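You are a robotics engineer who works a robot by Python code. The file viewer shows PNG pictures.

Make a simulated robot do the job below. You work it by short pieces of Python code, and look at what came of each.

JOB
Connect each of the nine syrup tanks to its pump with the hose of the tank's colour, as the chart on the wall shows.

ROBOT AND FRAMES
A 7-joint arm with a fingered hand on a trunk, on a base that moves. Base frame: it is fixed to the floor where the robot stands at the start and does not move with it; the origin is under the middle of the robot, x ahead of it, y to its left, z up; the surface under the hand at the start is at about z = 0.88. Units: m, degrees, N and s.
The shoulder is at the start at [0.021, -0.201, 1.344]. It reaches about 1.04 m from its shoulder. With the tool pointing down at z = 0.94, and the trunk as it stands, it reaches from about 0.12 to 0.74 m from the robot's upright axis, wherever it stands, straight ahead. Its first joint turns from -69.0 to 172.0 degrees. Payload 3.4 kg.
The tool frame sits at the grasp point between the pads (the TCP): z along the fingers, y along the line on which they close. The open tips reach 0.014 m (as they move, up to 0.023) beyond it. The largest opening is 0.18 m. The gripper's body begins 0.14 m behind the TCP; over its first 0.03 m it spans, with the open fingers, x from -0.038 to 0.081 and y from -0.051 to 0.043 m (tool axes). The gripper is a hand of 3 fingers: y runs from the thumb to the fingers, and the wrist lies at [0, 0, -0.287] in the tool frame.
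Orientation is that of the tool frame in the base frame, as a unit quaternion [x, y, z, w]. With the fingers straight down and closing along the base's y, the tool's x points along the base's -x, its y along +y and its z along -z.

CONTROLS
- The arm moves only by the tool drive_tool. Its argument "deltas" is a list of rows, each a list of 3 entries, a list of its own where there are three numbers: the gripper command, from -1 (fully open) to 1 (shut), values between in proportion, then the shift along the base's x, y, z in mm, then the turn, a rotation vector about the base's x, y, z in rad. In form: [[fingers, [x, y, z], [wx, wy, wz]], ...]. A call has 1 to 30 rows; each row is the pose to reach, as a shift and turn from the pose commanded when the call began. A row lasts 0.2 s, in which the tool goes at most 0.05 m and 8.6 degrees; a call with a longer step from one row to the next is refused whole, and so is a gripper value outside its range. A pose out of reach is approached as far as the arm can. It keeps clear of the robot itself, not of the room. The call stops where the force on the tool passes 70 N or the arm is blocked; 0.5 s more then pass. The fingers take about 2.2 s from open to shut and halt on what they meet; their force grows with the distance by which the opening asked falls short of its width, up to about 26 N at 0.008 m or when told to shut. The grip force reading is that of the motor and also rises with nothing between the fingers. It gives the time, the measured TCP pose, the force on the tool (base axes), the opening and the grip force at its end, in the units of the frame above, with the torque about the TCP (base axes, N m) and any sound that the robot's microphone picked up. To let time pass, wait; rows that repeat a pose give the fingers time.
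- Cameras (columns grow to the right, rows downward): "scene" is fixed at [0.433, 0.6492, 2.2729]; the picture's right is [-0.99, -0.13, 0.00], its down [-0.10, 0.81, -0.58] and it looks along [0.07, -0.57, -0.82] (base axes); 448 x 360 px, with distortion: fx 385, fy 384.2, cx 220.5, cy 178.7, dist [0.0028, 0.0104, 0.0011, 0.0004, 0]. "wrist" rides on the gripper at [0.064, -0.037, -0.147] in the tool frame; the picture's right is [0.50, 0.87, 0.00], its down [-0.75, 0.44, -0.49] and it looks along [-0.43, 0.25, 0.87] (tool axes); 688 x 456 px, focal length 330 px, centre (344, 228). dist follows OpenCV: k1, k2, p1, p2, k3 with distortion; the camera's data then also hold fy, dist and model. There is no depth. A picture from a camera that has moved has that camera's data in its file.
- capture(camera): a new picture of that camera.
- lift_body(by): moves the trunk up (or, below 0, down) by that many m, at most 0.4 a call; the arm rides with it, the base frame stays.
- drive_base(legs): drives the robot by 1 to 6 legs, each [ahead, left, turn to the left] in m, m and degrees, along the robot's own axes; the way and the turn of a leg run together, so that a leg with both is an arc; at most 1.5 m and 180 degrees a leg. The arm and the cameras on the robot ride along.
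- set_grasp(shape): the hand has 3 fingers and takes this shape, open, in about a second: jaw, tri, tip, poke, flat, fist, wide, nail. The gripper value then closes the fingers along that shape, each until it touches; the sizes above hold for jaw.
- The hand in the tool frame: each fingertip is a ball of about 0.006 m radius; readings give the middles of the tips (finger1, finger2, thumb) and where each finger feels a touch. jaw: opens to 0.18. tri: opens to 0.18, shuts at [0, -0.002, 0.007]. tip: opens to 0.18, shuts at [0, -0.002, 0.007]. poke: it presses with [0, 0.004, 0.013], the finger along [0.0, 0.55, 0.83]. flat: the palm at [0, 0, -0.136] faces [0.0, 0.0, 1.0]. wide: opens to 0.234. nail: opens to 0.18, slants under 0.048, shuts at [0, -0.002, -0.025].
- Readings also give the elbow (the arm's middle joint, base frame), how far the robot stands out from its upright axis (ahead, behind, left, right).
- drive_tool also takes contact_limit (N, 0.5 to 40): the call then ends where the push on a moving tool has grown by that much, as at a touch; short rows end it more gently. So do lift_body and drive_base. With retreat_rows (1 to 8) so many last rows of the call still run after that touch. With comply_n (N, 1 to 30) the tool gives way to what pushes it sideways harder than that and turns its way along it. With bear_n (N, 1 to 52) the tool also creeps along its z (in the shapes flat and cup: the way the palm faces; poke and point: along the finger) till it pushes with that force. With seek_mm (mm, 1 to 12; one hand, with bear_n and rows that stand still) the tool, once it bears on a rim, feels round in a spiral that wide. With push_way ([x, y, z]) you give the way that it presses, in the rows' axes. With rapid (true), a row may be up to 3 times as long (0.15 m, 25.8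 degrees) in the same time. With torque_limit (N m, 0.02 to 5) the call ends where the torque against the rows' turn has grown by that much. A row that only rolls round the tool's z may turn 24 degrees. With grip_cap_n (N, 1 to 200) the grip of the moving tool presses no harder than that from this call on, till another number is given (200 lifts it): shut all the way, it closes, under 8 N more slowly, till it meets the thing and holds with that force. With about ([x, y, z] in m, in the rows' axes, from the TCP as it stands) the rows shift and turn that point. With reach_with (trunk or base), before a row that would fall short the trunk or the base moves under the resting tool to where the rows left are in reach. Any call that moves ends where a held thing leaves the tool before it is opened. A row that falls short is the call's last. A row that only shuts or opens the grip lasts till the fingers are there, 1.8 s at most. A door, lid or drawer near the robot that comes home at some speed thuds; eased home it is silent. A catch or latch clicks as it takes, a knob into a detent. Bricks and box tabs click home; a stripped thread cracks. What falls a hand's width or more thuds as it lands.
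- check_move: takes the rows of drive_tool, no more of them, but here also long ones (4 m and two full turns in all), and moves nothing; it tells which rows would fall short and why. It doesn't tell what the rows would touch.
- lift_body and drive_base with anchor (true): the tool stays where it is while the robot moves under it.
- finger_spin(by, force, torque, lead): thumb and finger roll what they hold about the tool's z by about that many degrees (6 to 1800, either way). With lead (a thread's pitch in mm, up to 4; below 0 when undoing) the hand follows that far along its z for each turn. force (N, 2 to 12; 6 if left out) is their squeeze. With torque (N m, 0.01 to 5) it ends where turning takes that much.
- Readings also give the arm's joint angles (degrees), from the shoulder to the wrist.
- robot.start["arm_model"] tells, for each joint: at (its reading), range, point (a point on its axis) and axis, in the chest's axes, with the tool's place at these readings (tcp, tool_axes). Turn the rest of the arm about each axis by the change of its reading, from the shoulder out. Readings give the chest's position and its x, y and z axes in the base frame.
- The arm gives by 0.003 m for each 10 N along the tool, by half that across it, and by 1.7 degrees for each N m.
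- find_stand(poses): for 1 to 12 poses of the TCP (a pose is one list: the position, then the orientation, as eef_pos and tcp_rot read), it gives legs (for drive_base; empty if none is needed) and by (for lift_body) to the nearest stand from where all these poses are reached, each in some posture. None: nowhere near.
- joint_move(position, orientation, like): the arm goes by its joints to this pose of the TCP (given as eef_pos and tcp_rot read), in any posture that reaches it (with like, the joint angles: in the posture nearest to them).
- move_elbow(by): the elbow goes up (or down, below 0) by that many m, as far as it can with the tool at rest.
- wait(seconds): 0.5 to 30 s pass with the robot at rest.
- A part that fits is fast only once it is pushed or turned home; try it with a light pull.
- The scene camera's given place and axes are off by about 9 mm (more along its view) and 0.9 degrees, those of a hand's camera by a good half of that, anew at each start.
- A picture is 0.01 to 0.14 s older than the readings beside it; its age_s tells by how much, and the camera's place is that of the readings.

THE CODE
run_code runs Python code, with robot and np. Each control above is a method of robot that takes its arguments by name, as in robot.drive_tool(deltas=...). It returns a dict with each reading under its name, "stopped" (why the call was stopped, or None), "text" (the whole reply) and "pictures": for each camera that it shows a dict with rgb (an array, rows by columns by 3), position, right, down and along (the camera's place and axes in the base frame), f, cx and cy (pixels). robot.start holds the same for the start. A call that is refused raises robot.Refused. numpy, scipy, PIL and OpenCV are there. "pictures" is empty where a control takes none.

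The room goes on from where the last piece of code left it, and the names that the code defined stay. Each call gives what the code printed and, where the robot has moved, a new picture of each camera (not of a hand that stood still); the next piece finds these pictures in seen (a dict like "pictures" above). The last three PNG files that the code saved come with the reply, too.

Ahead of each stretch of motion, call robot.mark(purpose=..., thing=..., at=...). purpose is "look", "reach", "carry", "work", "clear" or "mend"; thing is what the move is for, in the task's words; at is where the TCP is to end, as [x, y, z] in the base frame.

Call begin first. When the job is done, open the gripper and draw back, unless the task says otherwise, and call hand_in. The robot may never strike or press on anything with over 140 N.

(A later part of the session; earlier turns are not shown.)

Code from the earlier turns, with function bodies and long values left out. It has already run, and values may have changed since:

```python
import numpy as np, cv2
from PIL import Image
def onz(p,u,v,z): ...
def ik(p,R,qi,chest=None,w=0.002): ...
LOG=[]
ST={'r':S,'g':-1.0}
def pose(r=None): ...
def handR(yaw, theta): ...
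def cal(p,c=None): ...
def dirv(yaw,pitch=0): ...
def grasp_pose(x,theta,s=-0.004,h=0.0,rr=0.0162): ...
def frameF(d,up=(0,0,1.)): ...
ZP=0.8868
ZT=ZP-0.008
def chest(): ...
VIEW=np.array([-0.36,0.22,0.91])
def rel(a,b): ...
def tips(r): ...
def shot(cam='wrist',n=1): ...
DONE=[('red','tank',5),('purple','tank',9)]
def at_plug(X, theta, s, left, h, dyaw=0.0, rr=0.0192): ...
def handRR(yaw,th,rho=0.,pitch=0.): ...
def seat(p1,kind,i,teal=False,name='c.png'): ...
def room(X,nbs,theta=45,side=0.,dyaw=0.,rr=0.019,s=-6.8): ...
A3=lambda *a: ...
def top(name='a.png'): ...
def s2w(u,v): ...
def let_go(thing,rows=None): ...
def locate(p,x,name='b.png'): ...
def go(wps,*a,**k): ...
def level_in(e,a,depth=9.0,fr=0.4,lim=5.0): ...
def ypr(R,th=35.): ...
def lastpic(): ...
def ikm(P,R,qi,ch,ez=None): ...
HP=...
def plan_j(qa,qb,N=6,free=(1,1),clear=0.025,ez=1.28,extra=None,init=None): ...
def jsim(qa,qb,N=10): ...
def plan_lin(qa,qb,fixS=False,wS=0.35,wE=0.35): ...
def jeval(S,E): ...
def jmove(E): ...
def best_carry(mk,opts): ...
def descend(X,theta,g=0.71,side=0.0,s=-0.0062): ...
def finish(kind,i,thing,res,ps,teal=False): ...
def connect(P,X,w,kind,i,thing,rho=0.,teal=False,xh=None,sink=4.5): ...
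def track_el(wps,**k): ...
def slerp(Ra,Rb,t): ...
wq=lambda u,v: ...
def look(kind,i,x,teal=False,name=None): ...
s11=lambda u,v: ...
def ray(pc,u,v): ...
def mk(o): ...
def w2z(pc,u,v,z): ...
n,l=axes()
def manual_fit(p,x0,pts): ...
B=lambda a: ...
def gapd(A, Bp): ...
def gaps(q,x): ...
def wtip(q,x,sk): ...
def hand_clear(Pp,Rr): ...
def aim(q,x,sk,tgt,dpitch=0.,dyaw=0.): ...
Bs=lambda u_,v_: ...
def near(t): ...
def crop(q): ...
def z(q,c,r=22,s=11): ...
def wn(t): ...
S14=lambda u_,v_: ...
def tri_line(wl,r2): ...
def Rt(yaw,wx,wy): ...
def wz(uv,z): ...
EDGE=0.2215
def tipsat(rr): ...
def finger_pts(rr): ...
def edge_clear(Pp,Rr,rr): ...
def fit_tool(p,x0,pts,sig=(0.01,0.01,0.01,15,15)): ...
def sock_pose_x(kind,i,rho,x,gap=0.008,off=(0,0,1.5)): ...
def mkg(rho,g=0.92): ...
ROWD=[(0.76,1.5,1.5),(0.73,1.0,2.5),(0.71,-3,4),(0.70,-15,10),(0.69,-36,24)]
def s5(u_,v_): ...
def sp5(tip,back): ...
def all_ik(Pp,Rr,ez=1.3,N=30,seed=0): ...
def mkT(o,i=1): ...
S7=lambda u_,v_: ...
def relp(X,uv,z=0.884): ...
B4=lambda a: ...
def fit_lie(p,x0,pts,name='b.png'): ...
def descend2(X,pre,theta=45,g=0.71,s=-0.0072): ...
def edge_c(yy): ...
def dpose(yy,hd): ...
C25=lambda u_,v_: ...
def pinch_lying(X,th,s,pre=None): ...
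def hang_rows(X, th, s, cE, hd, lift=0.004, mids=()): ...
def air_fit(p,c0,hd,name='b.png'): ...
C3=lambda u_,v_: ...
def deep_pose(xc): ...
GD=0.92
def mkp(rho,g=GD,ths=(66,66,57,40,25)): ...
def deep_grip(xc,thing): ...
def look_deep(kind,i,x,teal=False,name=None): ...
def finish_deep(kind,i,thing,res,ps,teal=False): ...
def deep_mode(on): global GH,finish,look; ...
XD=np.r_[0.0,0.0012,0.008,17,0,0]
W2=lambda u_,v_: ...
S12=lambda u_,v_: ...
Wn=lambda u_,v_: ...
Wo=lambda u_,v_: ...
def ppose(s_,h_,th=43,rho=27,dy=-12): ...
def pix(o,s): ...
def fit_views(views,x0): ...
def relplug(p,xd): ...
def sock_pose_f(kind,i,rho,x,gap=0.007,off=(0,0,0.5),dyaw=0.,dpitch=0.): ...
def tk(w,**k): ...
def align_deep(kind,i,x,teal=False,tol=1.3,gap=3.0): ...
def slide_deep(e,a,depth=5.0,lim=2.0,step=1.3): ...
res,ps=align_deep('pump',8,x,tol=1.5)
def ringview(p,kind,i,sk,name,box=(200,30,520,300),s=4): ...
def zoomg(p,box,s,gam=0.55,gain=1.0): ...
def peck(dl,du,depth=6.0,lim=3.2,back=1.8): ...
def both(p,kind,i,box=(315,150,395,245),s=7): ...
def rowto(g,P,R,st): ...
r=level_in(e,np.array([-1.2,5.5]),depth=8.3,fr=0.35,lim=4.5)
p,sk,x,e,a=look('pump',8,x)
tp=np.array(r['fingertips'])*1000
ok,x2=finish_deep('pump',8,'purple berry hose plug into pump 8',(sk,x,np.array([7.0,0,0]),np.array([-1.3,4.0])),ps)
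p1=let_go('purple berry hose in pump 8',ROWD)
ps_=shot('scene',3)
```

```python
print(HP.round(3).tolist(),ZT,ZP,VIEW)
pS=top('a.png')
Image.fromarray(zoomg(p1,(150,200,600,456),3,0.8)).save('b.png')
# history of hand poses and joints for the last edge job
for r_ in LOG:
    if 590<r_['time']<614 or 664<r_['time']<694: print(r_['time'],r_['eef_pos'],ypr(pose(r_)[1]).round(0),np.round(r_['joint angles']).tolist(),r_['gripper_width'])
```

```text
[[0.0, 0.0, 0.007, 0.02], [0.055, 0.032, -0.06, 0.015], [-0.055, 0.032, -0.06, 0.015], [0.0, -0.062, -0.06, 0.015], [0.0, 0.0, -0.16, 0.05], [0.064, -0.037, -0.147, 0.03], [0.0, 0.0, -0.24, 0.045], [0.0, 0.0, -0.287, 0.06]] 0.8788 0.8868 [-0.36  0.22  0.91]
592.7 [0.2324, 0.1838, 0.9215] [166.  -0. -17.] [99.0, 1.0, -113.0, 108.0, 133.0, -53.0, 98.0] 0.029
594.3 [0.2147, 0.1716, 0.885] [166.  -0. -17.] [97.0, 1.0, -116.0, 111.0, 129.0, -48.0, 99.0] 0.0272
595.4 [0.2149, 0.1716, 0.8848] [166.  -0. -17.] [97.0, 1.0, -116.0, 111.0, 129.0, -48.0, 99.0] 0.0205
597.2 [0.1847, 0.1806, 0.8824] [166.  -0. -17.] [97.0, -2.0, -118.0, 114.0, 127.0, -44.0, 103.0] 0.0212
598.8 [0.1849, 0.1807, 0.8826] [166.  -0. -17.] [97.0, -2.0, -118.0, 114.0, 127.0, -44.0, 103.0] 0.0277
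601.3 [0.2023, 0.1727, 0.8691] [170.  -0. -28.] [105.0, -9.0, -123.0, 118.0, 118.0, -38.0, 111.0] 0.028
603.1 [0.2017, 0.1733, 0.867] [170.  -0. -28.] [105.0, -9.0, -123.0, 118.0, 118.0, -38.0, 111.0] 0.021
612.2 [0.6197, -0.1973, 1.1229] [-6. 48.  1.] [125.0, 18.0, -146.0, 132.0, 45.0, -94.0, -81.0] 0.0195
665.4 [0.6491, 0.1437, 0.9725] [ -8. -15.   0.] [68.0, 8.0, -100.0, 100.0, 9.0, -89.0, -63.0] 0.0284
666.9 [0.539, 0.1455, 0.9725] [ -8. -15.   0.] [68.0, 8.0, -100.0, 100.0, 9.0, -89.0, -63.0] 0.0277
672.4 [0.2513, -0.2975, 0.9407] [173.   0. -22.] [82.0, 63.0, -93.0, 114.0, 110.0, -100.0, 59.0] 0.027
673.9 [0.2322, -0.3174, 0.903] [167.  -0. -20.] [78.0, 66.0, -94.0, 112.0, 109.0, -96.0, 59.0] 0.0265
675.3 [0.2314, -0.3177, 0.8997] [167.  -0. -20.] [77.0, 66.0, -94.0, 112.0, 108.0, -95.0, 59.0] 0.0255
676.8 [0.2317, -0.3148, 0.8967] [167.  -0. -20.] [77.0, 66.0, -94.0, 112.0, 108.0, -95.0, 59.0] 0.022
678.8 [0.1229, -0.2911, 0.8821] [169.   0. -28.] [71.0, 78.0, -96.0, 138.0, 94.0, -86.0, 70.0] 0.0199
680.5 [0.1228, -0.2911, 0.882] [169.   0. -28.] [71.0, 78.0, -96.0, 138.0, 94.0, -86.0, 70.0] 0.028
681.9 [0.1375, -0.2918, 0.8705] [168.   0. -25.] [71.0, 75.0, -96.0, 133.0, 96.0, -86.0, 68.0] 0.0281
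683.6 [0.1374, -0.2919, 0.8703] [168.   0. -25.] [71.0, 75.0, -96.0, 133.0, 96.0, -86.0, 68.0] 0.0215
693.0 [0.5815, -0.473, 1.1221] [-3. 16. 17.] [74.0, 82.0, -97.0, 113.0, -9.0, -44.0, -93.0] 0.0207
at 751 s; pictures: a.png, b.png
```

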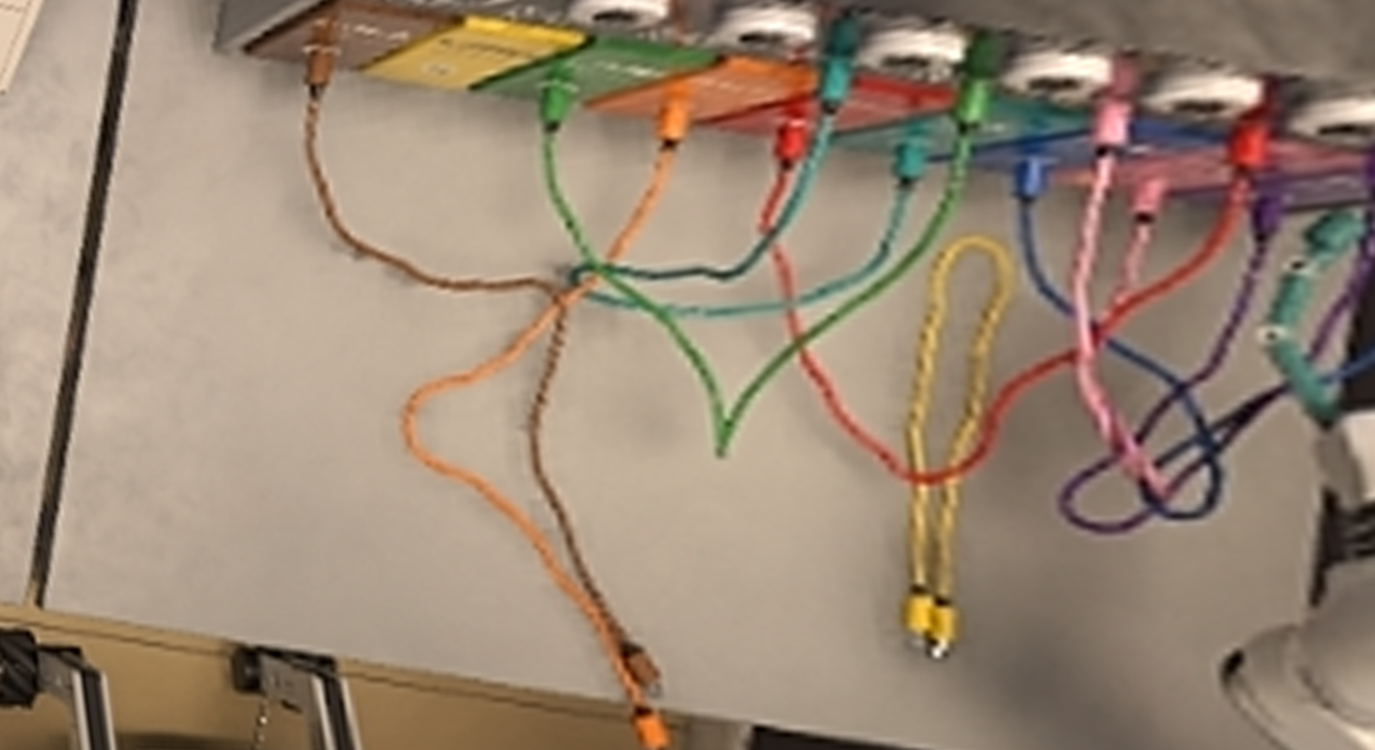

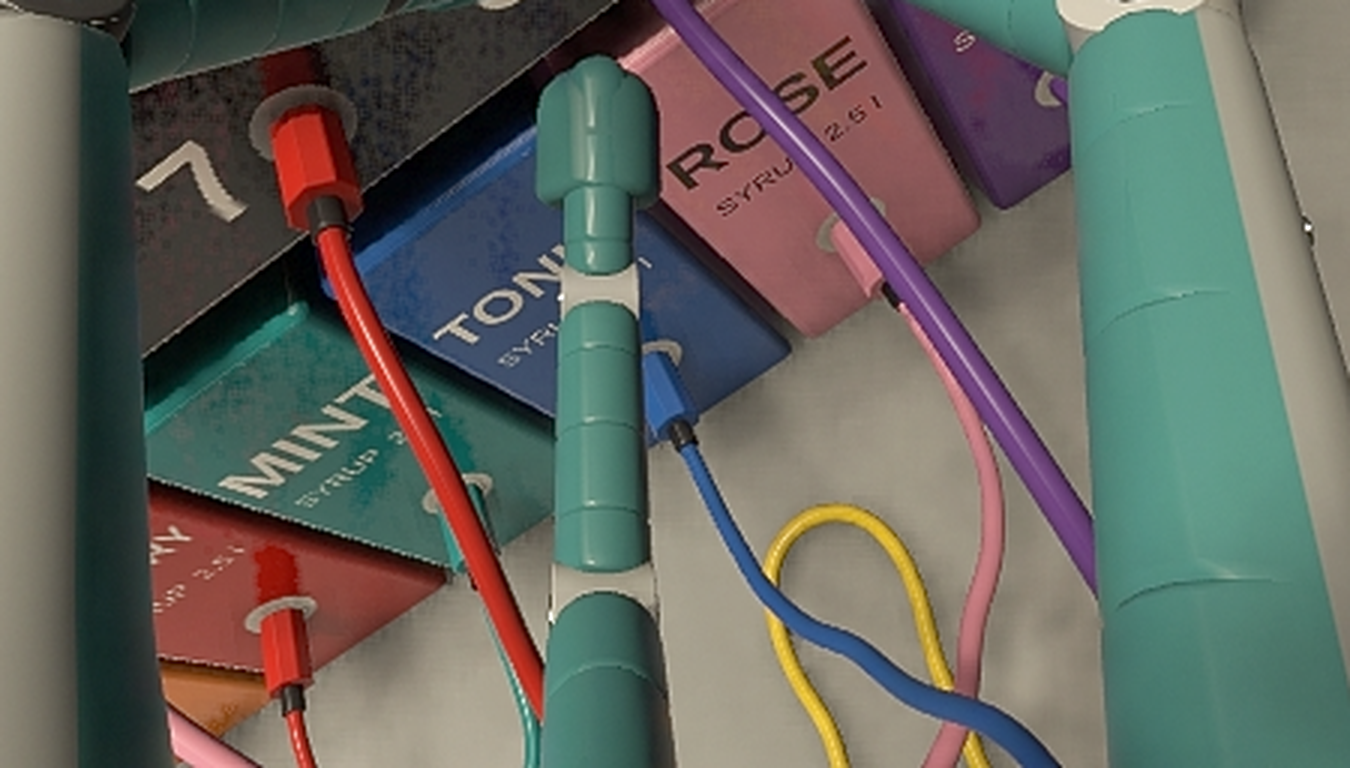

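```python
from scipy.optimize import minimize
from scipy.interpolate import splprep,splev
def resamp(pts,N):
    pts=np.array(pts);tck,_=splprep(pts.T,s=2e-5,k=3);q=np.array(splev(np.linspace(0,1,600),tck)).T;s_=np.r_[0,np.cumsum(np.linalg.norm(np.diff(q,axis=0),axis=1))]
    return np.stack([np.interp(np.linspace(0,s_[-1],N+1),s_,q[:,k]) for k in (0,1)],1),s_[-1]
ypx=[(917,615),(918,590),(919,520),(915,440),(925,360),(933,290),(943,255),(975,241),(1003,255),(1005,290),(988,340),(975,410),(953,470),(945,540),(942,600),(941,625)]
Y0,Ly=resamp([s2w(*q) for q in ypx],30);print(Ly,Y0[0].round(3),Y0[-1].round(3))
def simhose(Y0,path,Lg=0.085,air=0.10,rest=None):
    N=len(Y0)-1;ds=np.linalg.norm(np.diff(Y0,axis=0),axis=1).mean();th=np.unwrap(np.arctan2(*np.diff(Y0,axis=0)[:,::-1].T));k0=np.diff(th) if rest is None else rest
    X=Y0.copy();out=[X];w=np.ones(N+1)*ds;w[-1]+=0.12
    for (px,py,hd,ar) in path:
        ww=w*np.clip((np.arange(N+1)*ds-ar)/0.04,0.02,1);t0=np.radians(hd-180)
        def f(v):
            t=np.r_[t0,v];c,s_=np.cos(t)*ds,np.sin(t)*ds;P=np.vstack([[px,py],np.c_[px+np.cumsum(c),py+np.cumsum(s_)]]);D=P-X;m=np.sqrt((D**2).sum(1)+0.0005**2);dk=np.diff(t)-k0
            E=Lg**3*0.5*(dk**2).sum()/ds+(ww*m).sum();G=(ww/m)[:,None]*D;Gs=np.cumsum(G[::-1],0)[::-1][1:]
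            g=-Gs[:,0]*s_+Gs[:,1]*c;gb=np.zeros(N);gb[1:]+=dk;gb[:-1]-=dk;g=g+Lg**3*gb/ds
            return E*1e3,g[1:]*1e3
        r=minimize(f,th[1:],jac=True,method='L-BFGS-B',options=dict(maxiter=400));th=np.r_[t0,r.x];X=np.vstack([[px,py],np.c_[px+np.cumsum(np.cos(th)*ds),py+np.cumsum(np.sin(th)*ds)]]);out.append(X)
    return out
def densify(keys,step=0.012):
    out=[];idx=[]
    for a,b in zip(keys[:-1],keys[1:]):
        a,b=np.array(a,float),np.array(b,float);k=int(max(np.linalg.norm(b[:2]-a[:2])/step,abs(b[2]-a[2])/5,1))
        out+=[a+(b-a)*(j+1)/k for j in range(k)];idx.append(len(out))
    return out,idx
def w2tv(P):
    y=(P[:,1]-0.031)/(1-0.024);x=P[:,0]-0.047+0.026*y;return np.c_[((0.7-y)*1000-350)*1.25,((0.95-x)*1000-230)*1.25]
def showsim(sims,name):
    ims=[]
    for out,idx in sims:
        im=np.array(Image.open('tv.png').convert('RGB'));im=np.vstack([im,np.full((120,im.shape[1],3),90,np.uint8)])
        for j,k in enumerate(idx):
            col=(255,0,255) if j==len(idx)-1 else (0,0,0) if j else (0,0,255);uv=w2tv(out[k]).round().astype(np.int32);cv2.polylines(im,[uv],False,col,2,cv2.LINE_AA);cv2.circle(im,tuple(uv[-1].tolist()),7,col,-1)
        ims.append(cv2.resize(im[:,150:1200],None,fx=0.75,fy=0.75,interpolation=cv2.INTER_AREA))
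    Image.fromarray(np.hstack(ims)).save(name)
import shutil;shutil.copy('a.png','tv.png')
sims=[]
for Lg in (0.06,0.10):
    keys=[(*Y0[0],180,0.02),(0.135,-0.27,172,0.03),(0.17,-0.15,130,0.12),(0.27,0.0,85,0.14),(0.45,0.08,30,0.14),(0.65,0.058,-8,0.12)]
    path,idx=densify(keys);o=simhose(Y0,path,Lg);sims.append((o,idx));print(o[-1][-1].round(3))
showsim(sims,'a.png')
```

```text
0.6462199806558344 [ 0.285 -0.344] [ 0.278 -0.362]
[ 0.272 -0.361]
[ 0.245 -0.387]
at 751 s; pictures: tv.png, a.png
```

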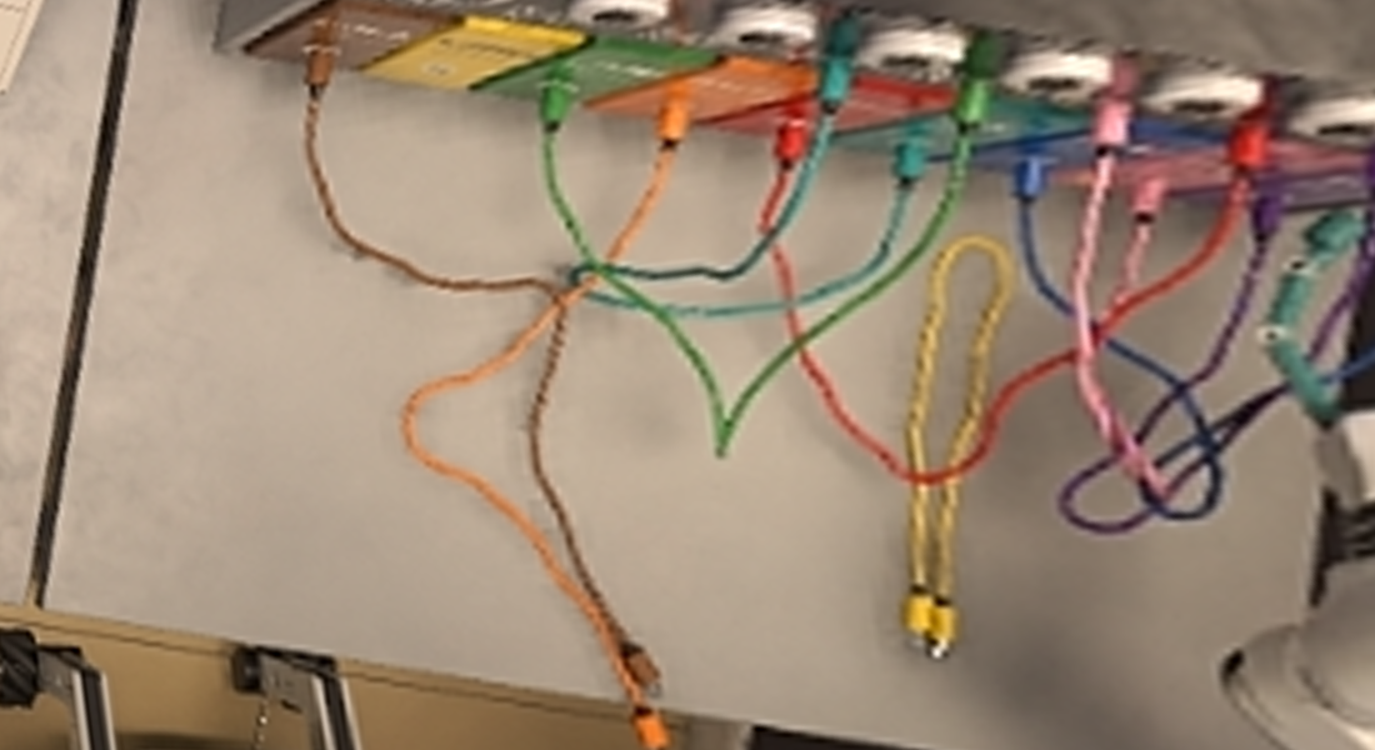

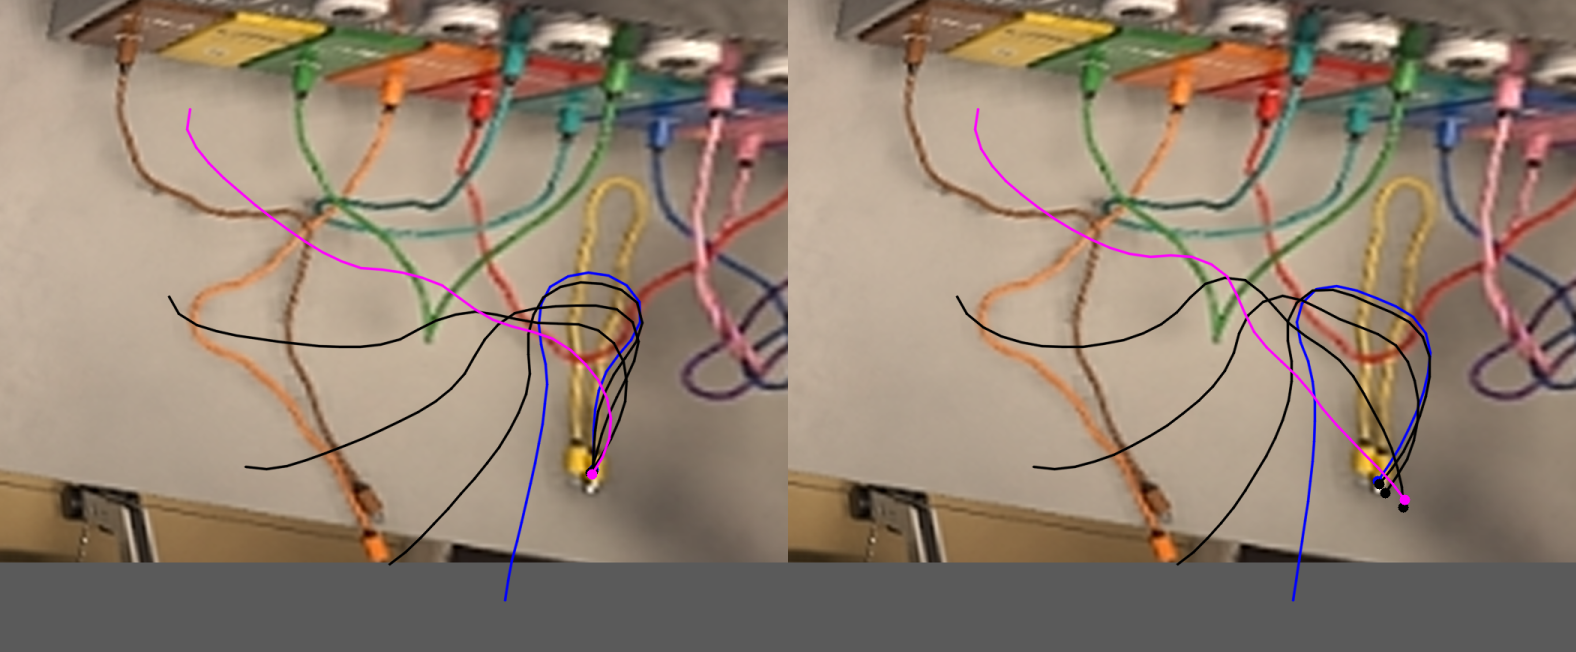

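```python
ch=chest();YA=np.array([0.2873,-0.3448,177.]);YB=np.array([0.2787,-0.3625,175.]);print(rel(YA,YB))
print('pinch');Pp,Rp=at_plug(YA,62,-27,-9.5,9.5,0,0.0238);sols=all_ik(Pp,Rp,N=16)
print('hang');cE=np.array([(EDGE-0.054+0.1323*-0.27)/0.9912,-0.27]);print(cE);Ph,Rh=deep_pose(np.r_[cE,0.865,172,-25]);sols2=all_ik(Ph,Rh,N=16)
for rho in (-20,0):
    print('T2',rho);P1,R1=sock_pose_f('tank',2,rho,np.r_[XD[:3],19,0,0]);all_ik(P1,R1,N=12)
```

```text
[ 7.7 18.1  0. ]
pinch
[  94.   55. -120.   80.  -71.   88. -157.] margin 15 [ 0.16 -0.5   1.3 ]
[  93.   57. -112.  102.  107.  -89.   45.] margin 26 [ 0.15 -0.51  1.3 ]
hang
[ 0.1329 -0.27  ]
[  96.   65. -130.  112.  -78.   75. -134.] margin 17 [ 0.1  -0.54  1.3 ]
[  96.   67. -125.  134.   98.  -76.   67.] margin 10 [ 0.09 -0.55  1.3 ]
T2 -20
[  93.   -4. -132.   78. -160.   68.  147.] margin 4 [ 0.3  -0.16  1.3 ]
[  93.   -3. -150.   85.   14.  -69.  -12.] margin -3 [ 0.3  -0.17  1.3 ]
T2 0
[  93.   -8. -132.   72. -152.   70.  125.] margin 12 [ 0.29 -0.13  1.3 ]
[  94.   -7. -149.   82.   25.  -71.  -34.] margin -2 [ 0.29 -0.14  1.3 ]
at 751 s; pictures: none, as the robot has not moved
```

```python
for r_ in LOG:
    if 622<r_['time']<662: print(r_['time'],r_['eef_pos'],ypr(pose(r_)[1]).round(0),np.round(r_['joint angles']).tolist(),np.round(r_['elbow'],2),r_['gripper_width'])
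def carryT(Ph,Rh,rho,pt,th=20,i=2):
    P1,R1=sock_pose_f('tank',i,rho,np.r_[XD[:3],th,0,0],gap=0.008)
    F=Rh@handR(0,30).T
    return [(Ph+[-0.003,0.003,0.035],handRR(168,46,0,0),GD),(A3(0.165,-0.20,0.965),handRR(150,35,rho*0.3,pt*0.6),GD),(A3(0.24,-0.06,0.995),handRR(115,33,rho*0.7,pt),GD),(A3(0.38,0.06,0.995),handRR(72,30,rho,pt),GD),(A3(0.53,0.085,0.97),handRR(30,25,rho,pt*0.6),GD),(P1-n*0.02+[0,0,0.002],R1,GD),(P1,R1,GD)]
for q0 in ([85,65,-110,112,-78,75,-140],):
  q0,m_,el=ikm(Ph,Rh,np.array(q0,float),ch,ez=1.27);print(q0.round(0),el.round(2))
  for rho,pt in ((-20,5),(-10,5),(0,0),(-20,-10),(-30,0),(10,0),(0,15)):
    print(rho,pt,end=' ');Q=tk(carryT(Ph,Rh,rho,pt),start=(Ph,Rh),q=q0,vmax=0.04,wmax=8)
```

```text
622.3 [0.6434, -0.2042, 1.1206] [ 5. 49.  9.] [97.0, 42.0, -126.0, 129.0, 5.0, -101.0, -108.0] [ 0.33 -0.44  1.31] 0.0246
623.5 [0.6397, -0.2071, 1.1185] [ 6. 49.  9.] [96.0, 43.0, -127.0, 130.0, 3.0, -102.0, -107.0] [ 0.32 -0.45  1.31] 0.0238
625.2 [0.6019, -0.1884, 1.1319] [ 5. 49.  9.] [96.0, 40.0, -125.0, 136.0, 5.0, -110.0, -107.0] [ 0.33 -0.43  1.31] 0.0272
631.8 [0.3003, -0.2553, 0.939] [-159.    0.  -11.] [98.0, 44.0, -126.0, 99.0, -68.0, 97.0, -153.0] [ 0.32 -0.45  1.32] 0.028
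632.7 [0.2933, -0.2667, 0.92] [-156.    0.  -15.] [98.0, 47.0, -126.0, 103.0, -73.0, 94.0, -154.0] [ 0.3  -0.47  1.31] 0.028
635.4 [0.2781, -0.2434, 0.9008] [-160.    0.  -15.] [94.0, 46.0, -126.0, 104.0, -72.0, 90.0, -148.0] [ 0.31 -0.46  1.3 ] 0.028
637.0 [0.2669, -0.254, 0.9016] [-165.   -0.  -10.] [93.0, 47.0, -126.0, 101.0, -69.0, 92.0, -148.0] [ 0.31 -0.46  1.29] 0.028
638.5 [0.2669, -0.2525, 0.8995] [-165.   -0.  -10.] [92.0, 47.0, -126.0, 101.0, -69.0, 92.0, -147.0] [ 0.31 -0.46  1.29] 0.0264
640.0 [0.2672, -0.2524, 0.8954] [-165.   -0.  -10.] [90.0, 47.0, -124.0, 100.0, -70.0, 93.0, -147.0] [ 0.31 -0.46  1.28] 0.0203
644.8 [0.6628, 0.152, 0.9505] [ -8. -20.   0.] [76.0, 8.0, -112.0, 98.0, 12.0, -80.0, -48.0] [ 0.39 -0.23  1.19] 0.0156
646.8 [0.6702, 0.1466, 0.9506] [-10. -20.   0.] [76.0, 7.0, -111.0, 96.0, 13.0, -81.0, -48.0] [ 0.4  -0.22  1.19] 0.0158
648.2 [0.67, 0.1464, 0.9503] [-10. -20.  -0.] [76.0, 7.0, -111.0, 96.0, 13.0, -81.0, -48.0] [ 0.39 -0.22  1.19] 0.0127
651.0 [0.614, 0.1809, 0.9377] [ 59.  -0. -10.] [98.0, 17.0, -131.0, 101.0, 25.0, -17.0, -101.0] [ 0.4  -0.29  1.32] 0.0256
652.4 [0.6091, 0.2061, 0.9031] [ 59.  -0. -10.] [92.0, 14.0, -130.0, 96.0, 23.0, -18.0, -100.0] [ 0.4  -0.27  1.29] 0.0251
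653.9 [0.6094, 0.2051, 0.8988] [ 59.  -0. -10.] [92.0, 14.0, -130.0, 96.0, 22.0, -18.0, -100.0] [ 0.4  -0.27  1.28] 0.0251
655.0 [0.611, 0.2052, 0.8952] [ 59.  -0. -10.] [91.0, 14.0, -129.0, 95.0, 22.0, -18.0, -100.0] [ 0.4  -0.27  1.28] 0.0205
657.2 [0.6655, 0.1502, 0.9517] [ -8. -15.  -0.] [68.0, 8.0, -102.0, 96.0, 9.0, -84.0, -62.0] [ 0.38 -0.22  1.14] 0.0177
659.9 [0.6786, 0.147, 0.951] [ -8. -15.  -0.] [68.0, 7.0, -101.0, 94.0, 9.0, -82.0, -63.0] [ 0.38 -0.22  1.14] 0.0188
[  84.   68. -115.  112.  -82.   81. -133.] [ 0.08 -0.55  1.27]
-20 5 err 0.000 n 28 dq [ 3.  6.  2.  8.  7. 10.  6.] margin 22 q6 -71..93 elbow z min 1.07 end [ 0.22 -0.26  1.08] [ 55.  13. -91.  78. -19. -68. -60.]
-10 5 err 0.000 n 28 dq [ 2.  6.  1.  9.  7. 10.  6.] margin 23 q6 -76..92 elbow z min 1.10 end [ 0.24 -0.24  1.1 ] [ 60.  11. -98.  78. -12. -73. -66.]
0 0 err 0.000 n 27 dq [ 4.  5.  6.  9.  7. 12.  7.] margin 18 q6 -81..91 elbow z min 1.18 end [ 0.28 -0.22  1.18] [  75.    6. -119.   79.    4.  -77.  -60.]
-20 -10 err 0.000 n 29 dq [ 4.  5.  7.  7.  7. 12.  8.] margin 6 q6 -74..91 elbow z min 1.25 end [ 0.3  -0.22  1.25] [  86.    5. -136.   84.    7.  -70.  -25.]
-30 0 err 0.000 n 29 dq [ 2.  6.  1.  8.  7. 10.  7.] margin 22 q6 -68..93 elbow z min 1.09 end [ 0.23 -0.27  1.09] [ 57.  15. -95.  80. -20. -65. -46.]
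10 0 err 0.000 n 27 dq [ 6.  5.  8. 10.  7. 13.  7.] margin 15 q6 -84..91 elbow z min 1.18 end [ 0.28 -0.2   1.18] [  75.    3. -120.   76.    7.  -80.  -69.]
0 15 err 0.000 n 28 dq [ 7.  6.  7. 10.  7. 11.  4.] margin 21 q6 -70..94 elbow z min 0.99 end [ 0.17 -0.18  1.01] [ 39.   1. -65.  71. -34. -67. -97.]
at 751 s; pictures: none, as the robot has not moved
```

```python
deep_mode(False)
p0,R0_=pose();q0=np.array(ST['r']['joint angles'])
Pv,Rv=at_plug(YA,70,-27,-9.5,48,8,0.0238);qv,m_,el=ikm(Pv,Rv,np.array([90,55,-115,82,-71,88,-157.]),ch,ez=1.29);print(Pv.round(3),qv.round(0),m_,el.round(2))
Pb=p0-n*0.03+[0,0.004,0.04];qb=ik(Pb,R0_,q0,ch)[0];print(qb.round(0))
Pa=Pv+[-0.02,0.01,0.09];qa=ik(Pa,Rv,qv,ch)[0];print(qa.round(0))
mid=plan_j(qb,qa,N=6,free=(0.5,0.5),clear=0.02,ez=1.29)
w=[(Pb,R0_,0.69)]+[(a_,b_,0.66) for a_,b_,_ in mid]+[(Pa,Rv,0.62),(Pv,Rv,0.62)]
Q=track_el(w,vmax=0.04,wmax=8);print(len(Q))
```

```text
[ 0.306 -0.337  0.937] [  89.   62. -103.   92.  -83.   93. -156.] 15.898991134202788 [ 0.12 -0.53  1.29]
[  71.   84.  -83.  127.    9.  -61. -118.]
[  96.   65. -100.   98.  -79.  103. -152.]
[ 0.515 -0.427  1.176] ypr [19. 36. 12.] [  72.   93.  -91.  126.   -5.  -35. -123.] clear 0.022 el [-0.08 -0.59  1.3 ]
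[ 0.485 -0.402  1.165] ypr [40. 47.  6.] [  75.   99.  -96.  121.  -18.  -10. -128.] clear 0.020 el [-0.12 -0.59  1.31]
[ 0.449 -0.379  1.146] ypr [59. 55. -4.] [  80.  101.  -98.  115.  -31.   14. -132.] clear 0.019 el [-0.13 -0.59  1.31]
[ 0.411 -0.359  1.118] ypr [ 78.  58. -18.] [  86.   99.  -98.  108.  -43.   38. -137.] clear 0.021 el [-0.12 -0.59  1.3 ]
[ 0.371 -0.344  1.086] ypr [103.  51. -33.] [  92.   93.  -97.  102.  -56.   60. -142.] clear 0.031 el [-0.07 -0.59  1.3 ]
[ 0.329 -0.333  1.055] ypr [139.  30. -43.] [  96.   81.  -97.   99.  -67.   82. -147.] clear 0.055 el [ 0.   -0.58  1.31]
err 0.000 dq [4. 4. 3. 5. 6. 9. 4.] margin 7 q2 63..101 elbow z min 1.26 end [ 0.11 -0.53  1.26] wrist-rack 0.239 [  77.   63.  -87.   92.  -88.   99. -156.] every row is in reach
29
at 751 s; pictures: scene, wrist
```

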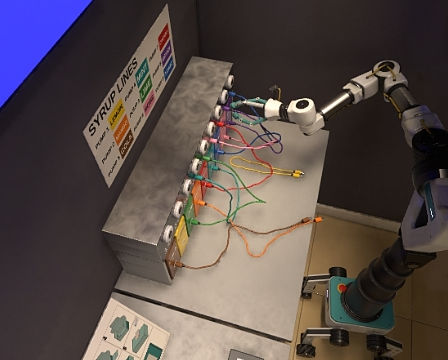

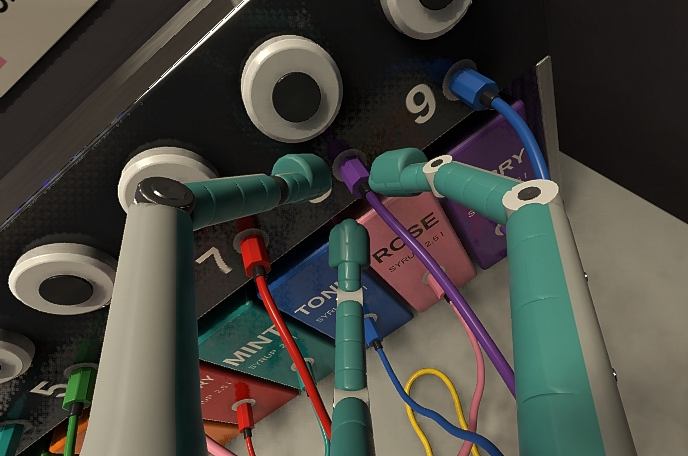

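```python
w=w[:-1]+[(Pv+[-0.004,0.002,0.02],Rv,0.62)]
robot.mark(purpose='reach',thing='yellow lemon hose plug',at=grasp_pose(YA,62,s=0.002)[0].tolist())
r=go(w,vmax=0.04,wmax=8);print(r['joint angles'],r['elbow'])
p=shot(n=2);XA=locate(p,YA,'a.png');XB=locate(p,YB,'b.png')
```

```text
go t 757.2 pos [0.3018, -0.3355, 0.9589] F [-0.9, -0.6, -0.3] w 0.0328 grip 0.0 [] 
[82.3, 63.6, -91.5, 93.9, -85.5, 99.4, -154.2] [0.1128, -0.532, 1.2778]
plug [  0.286   -0.3461 178.4065] moved [-1.3 -1.3  1.4] rms 0.44 frac 0.73
plug [  0.2778  -0.3625 176.9242] moved [-0.9 -0.   1.9] rms 0.58 frac 0.54
at 757 s; pictures: scene, wrist, a.png, b.png
```

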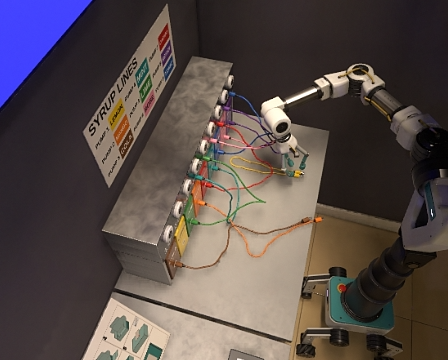

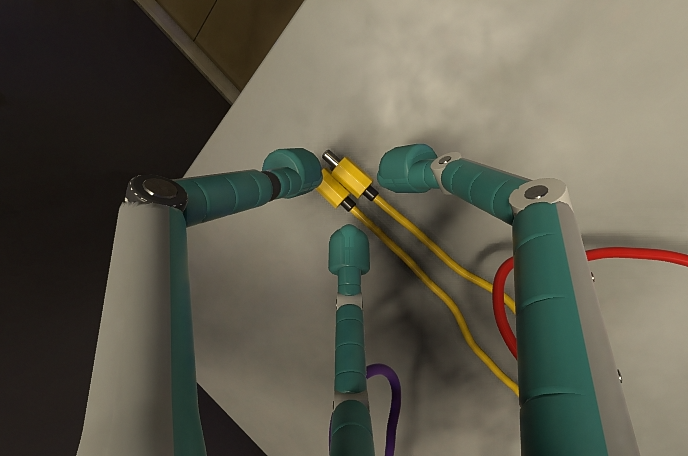

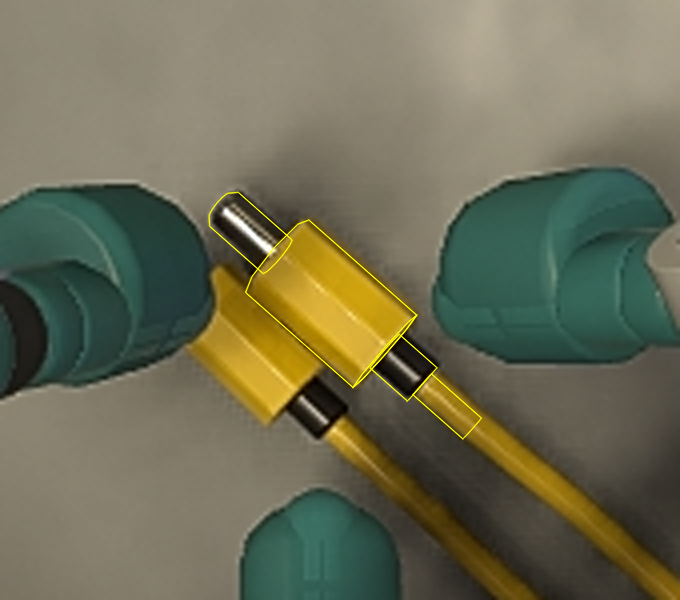

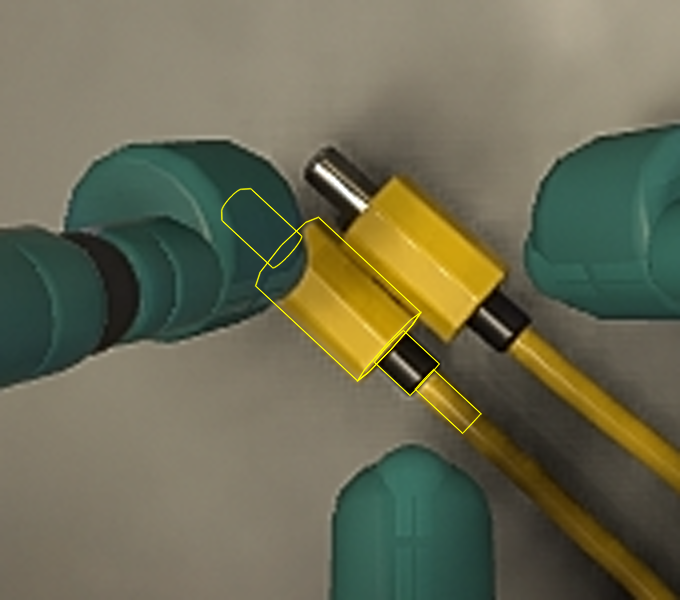

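```python
print(rel(XA,XB));tips(ST['r']);RR=0.0238
w1=[at_plug(XA,70,-28,-11.3,24,8,RR)+(0.62,)]
r=go(w1,vmax=0.02,tag='over')
r=go([at_plug(XA,70,-28,-11.3,9.0,8,RR)+(0.62,)],vmax=0.004,ease=False,contact_limit=3,tag='down')
def tipsin(X,r=None):
    r=r or ST['r'];p_,Rm=pose(r);return (((p_+np.array(r['fingertips'])@Rm.T)-np.r_[X[:2],ZT])@frameF(dirv(X[2]))*1000).round(1)
print(tipsin(XA).tolist())
if tipsin(XA)[:2,2].max()<11.8:
    r=go([at_plug(XA,68,-24,0,9.2,7,RR)+(0.62,),at_plug(XA,64,-8,2.5,9.2,5,RR)+(0.62,),at_plug(XA,62,1,1.5,9.2,4,0.022)+(0.66,)],vmax=0.005,wmax=3,contact_limit=5,tag='part');print(tipsin(XA).tolist())
p=shot(n=2);XA2=locate(p,XA,'a.png')
```

```text
[ 7.7 16.6  0. ]
   tips [[20.3, 11.8, 7.8], [-21.3, 11.7, 8.1], [-0.1, -23.6, 6.7]] D 35.3
over t 758.7 pos [0.3057, -0.3362, 0.9143] F [0.2, -0.8, 0.4] w 0.0328 grip 0.0 [] 
down t 760.3 pos [0.3061, -0.337, 0.9018] F [-0.1, 0.6, 1.5] w 0.034 grip 0.2 ['touch: [-, -, [-0.0029, -0.0251, 0.0138]]'] STOP: stopped in row 4: the force on the tool changed by as much as was asked; the commanded pose now lies on the ro
[[-25.2, -31.0, 11.7], [-30.5, 8.6, 12.4], [4.4, -6.1, 24.8]]
plug [  0.2863  -0.344  177.0644] moved [ 0.2  2.2 -1.3] rms 0.45 frac 0.51
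at 760 s; pictures: scene, wrist, a.png
```

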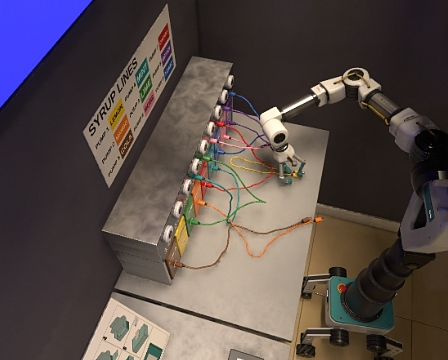

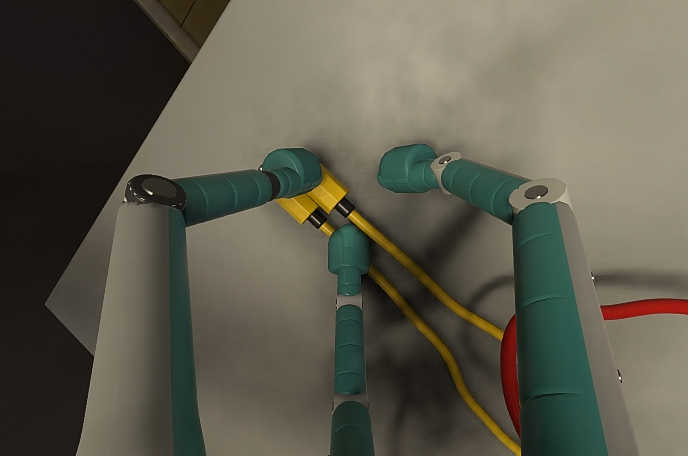

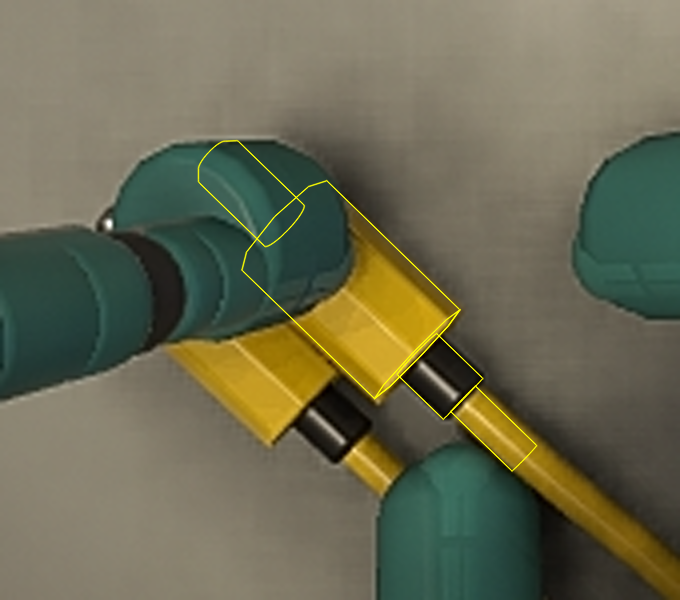

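```python
XA[1]=-0.345
r=go([at_plug(XA,64,-27,-10,9.8,8,RR)+(0.62,),at_plug(XA,62,-23,0,9.3,7,RR)+(0.62,),at_plug(XA,60,-8,2.5,9.3,5,RR)+(0.62,),at_plug(XA,58,1,1.5,9.3,4,0.022)+(0.66,)],vmax=0.005,wmax=3,contact_limit=5,tag='part');print(tipsin(XA).tolist())
p=shot(n=2);XA2=locate(p,XA,'a.png')
```

```text
part t 762.9 pos [0.2783, -0.3467, 0.8996] F [2.0, 0.7, 4.1] w 0.0304 grip 0.1 ['touch: [[0.0152, 0.0144, 0.0152], -, -]'] 
[[5.2, -16.0, 9.4], [1.3, 19.9, 9.7], [28.6, 3.6, 26.1]]
plug [ -1.8345  -0.4858 184.84  ] moved [-2120.5  -140.8     6.4] rms nan frac 0.00
at 763 s; pictures: scene, wrist, a.png
```

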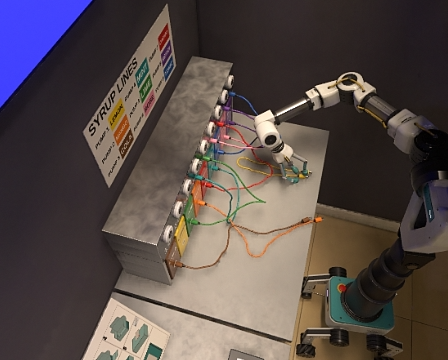

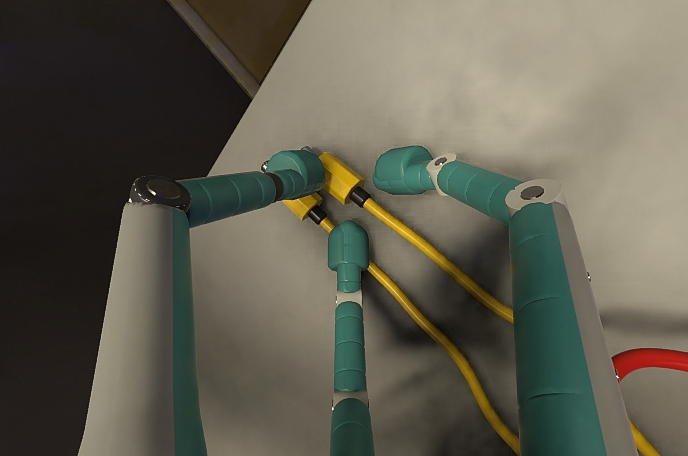

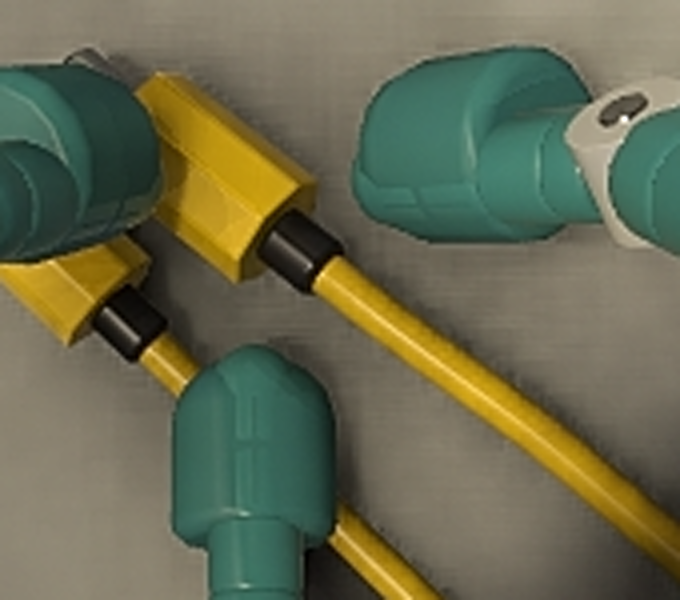

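```python
c_=onz(cal(p),339,176,ZP);print(c_)
XA2=locate(p,np.r_[c_[:2],180.],'a.png')
c_=onz(cal(p),297,197,ZP);XB2=locate(p,np.r_[c_[:2],178.],'b.png')
print(rel(XA2,XB2),tipsin(XA2).tolist())
def hosepts(p,uvs,X,h=0.004): return ((np.array([onz(cal(p),u_,v_,ZT+h) for u_,v_ in uvs])-np.r_[X[:2],ZT])@frameF(dirv(X[2]))*1000).round(1)[:,:2].tolist()
print('A hose',hosepts(p,[(367,203),(400,227),(440,256),(480,291)],XA2,0.006));print('B hose',hosepts(p,[(323,222),(330,229),(372,269),(400,296),(440,335)],XA2,0.005))
Image.fromarray(zoomg(p,(250,130,450,310),5,0.7)).save('c.png')
```

```text
[ 0.2609 -0.3423  0.8868]
plug [  0.2553  -0.3444 182.7387] moved [-5.6 -2.1  2.7] rms 0.63 frac 0.51
plug [  0.2457  -0.3706 168.212 ] moved [ 0.  -0.6 -9.8] rms 0.00 frac 0.01
[10.8 25.8  0. ] [[-26.7, -14.3, 9.4], [-27.9, 21.9, 9.7], [-1.9, 3.5, 26.1]]
A hose [[-27.0, 1.0], [-49.2, -0.2], [-74.1, -1.5], [-98.9, -0.3]]
B hose [[-10.6, 28.1], [-16.6, 28.6], [-50.6, 30.3], [-71.8, 31.6], [-100.4, 33.4]]
at 763 s; pictures: a.png, b.png, c.png
```

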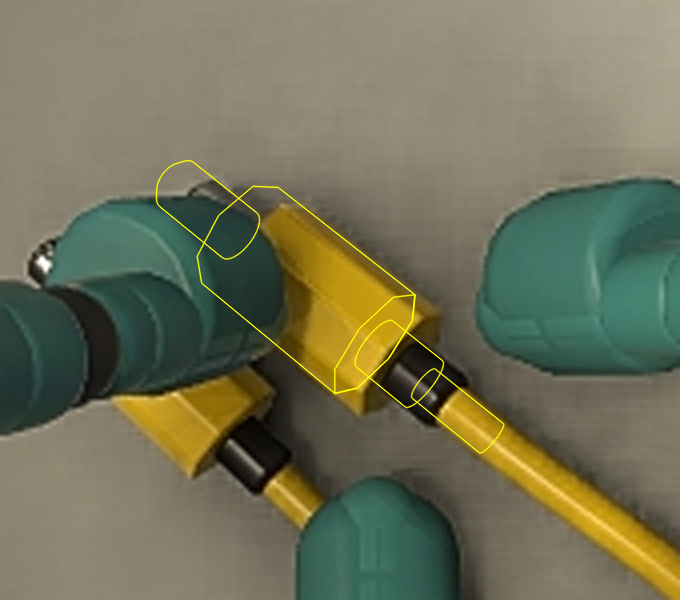

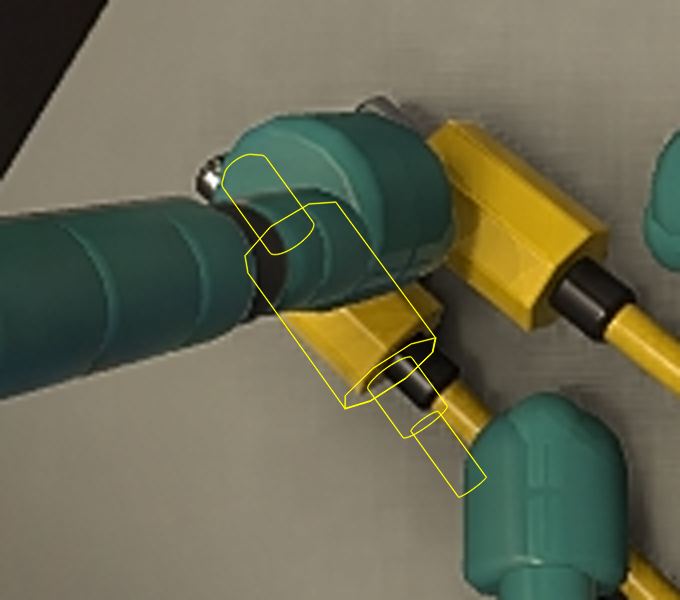

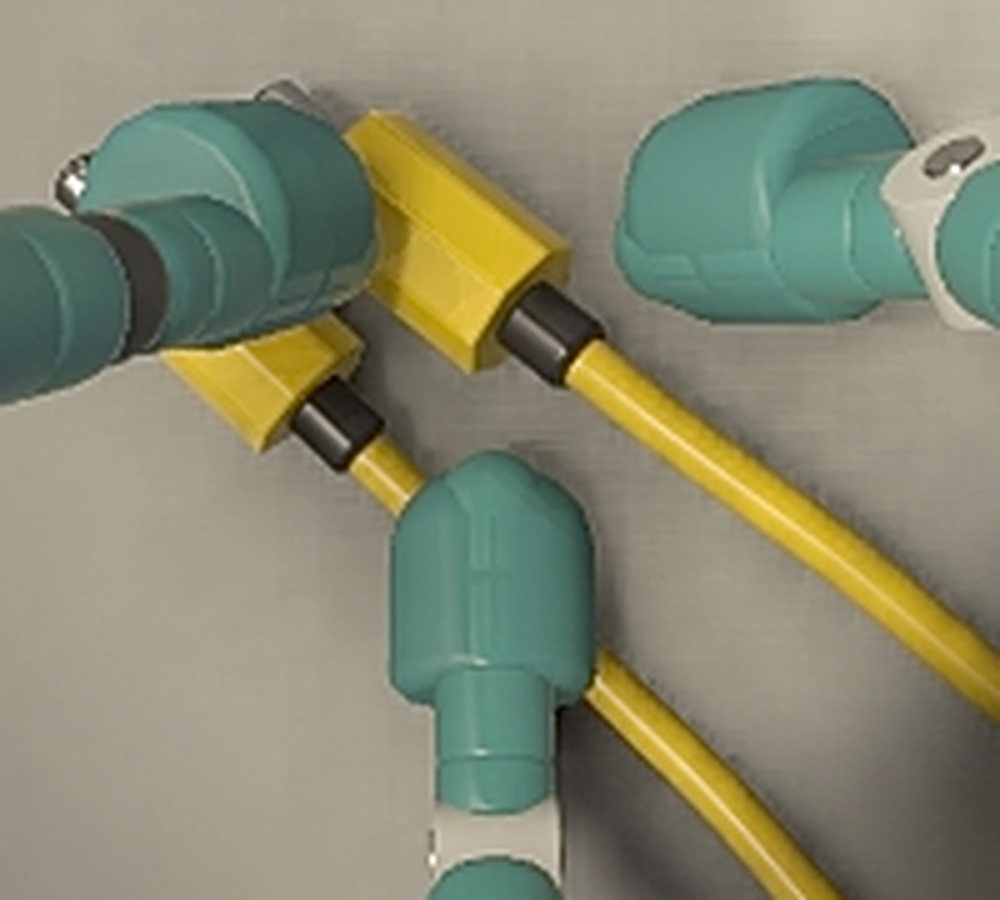

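```python
px=lambda L:[(250+a_/5-0.4,130+b_/5-0.4) for a_,b_ in L]
XA2=fit_lie(p,np.r_[0.26,-0.344,182.],{'body':px([(375,110),(345,135),(568,245),(570,275),(472,372),(375,292),(470,170)]),'col':px([(605,330),(555,385),(575,303),(525,362)]),'pin':px([(283,80),(255,100),(320,97)])},'a.png')
XB2=fit_lie(p,np.r_[0.245,-0.37,178.],{'body':px([(165,357),(260,450),(363,345),(335,315),(210,402)]),'col':px([(385,425),(340,472),(360,398),(315,450)]),'pin':px([(57,185),(80,155)])},'b.png')
print(rel(XA2,XB2),tipsin(XA2).tolist(),hosepts(p,[(323,222),(330,229),(372,269),(400,296)],XA2,0.005))
print(room(XA2,[XB2],theta=55,side=0,s=2),room(XA2,[XB2],theta=55,side=-2,s=-2),room(XA2,[XB2],theta=55,side=-2,s=-4))
```

```text
[  0.2605  -0.3439 182.2927] [ 0.4 -0.  -0.1 -0.3 -0.1  0.1 -0.6 -0.  -0.1  0.4  0.2 -0.3 -0.3  0.4]
[  0.2442  -0.3689 178.9196] [0.3 0.6 1.3 0.6 0.3 0.2 0.4 0.  0.1 2.5 2.4]
[17.2 24.4  0. ] [[-21.4, -14.2, 9.4], [-22.9, 21.9, 9.7], [3.3, 3.8, 26.1]] [[-5.6, 28.3], [-11.6, 28.7], [-45.6, 30.2], [-66.9, 31.3]]
[np.float64(-4.8)] [np.float64(-1.9)] [np.float64(-1.4)]
at 763 s; pictures: a.png, b.png
```

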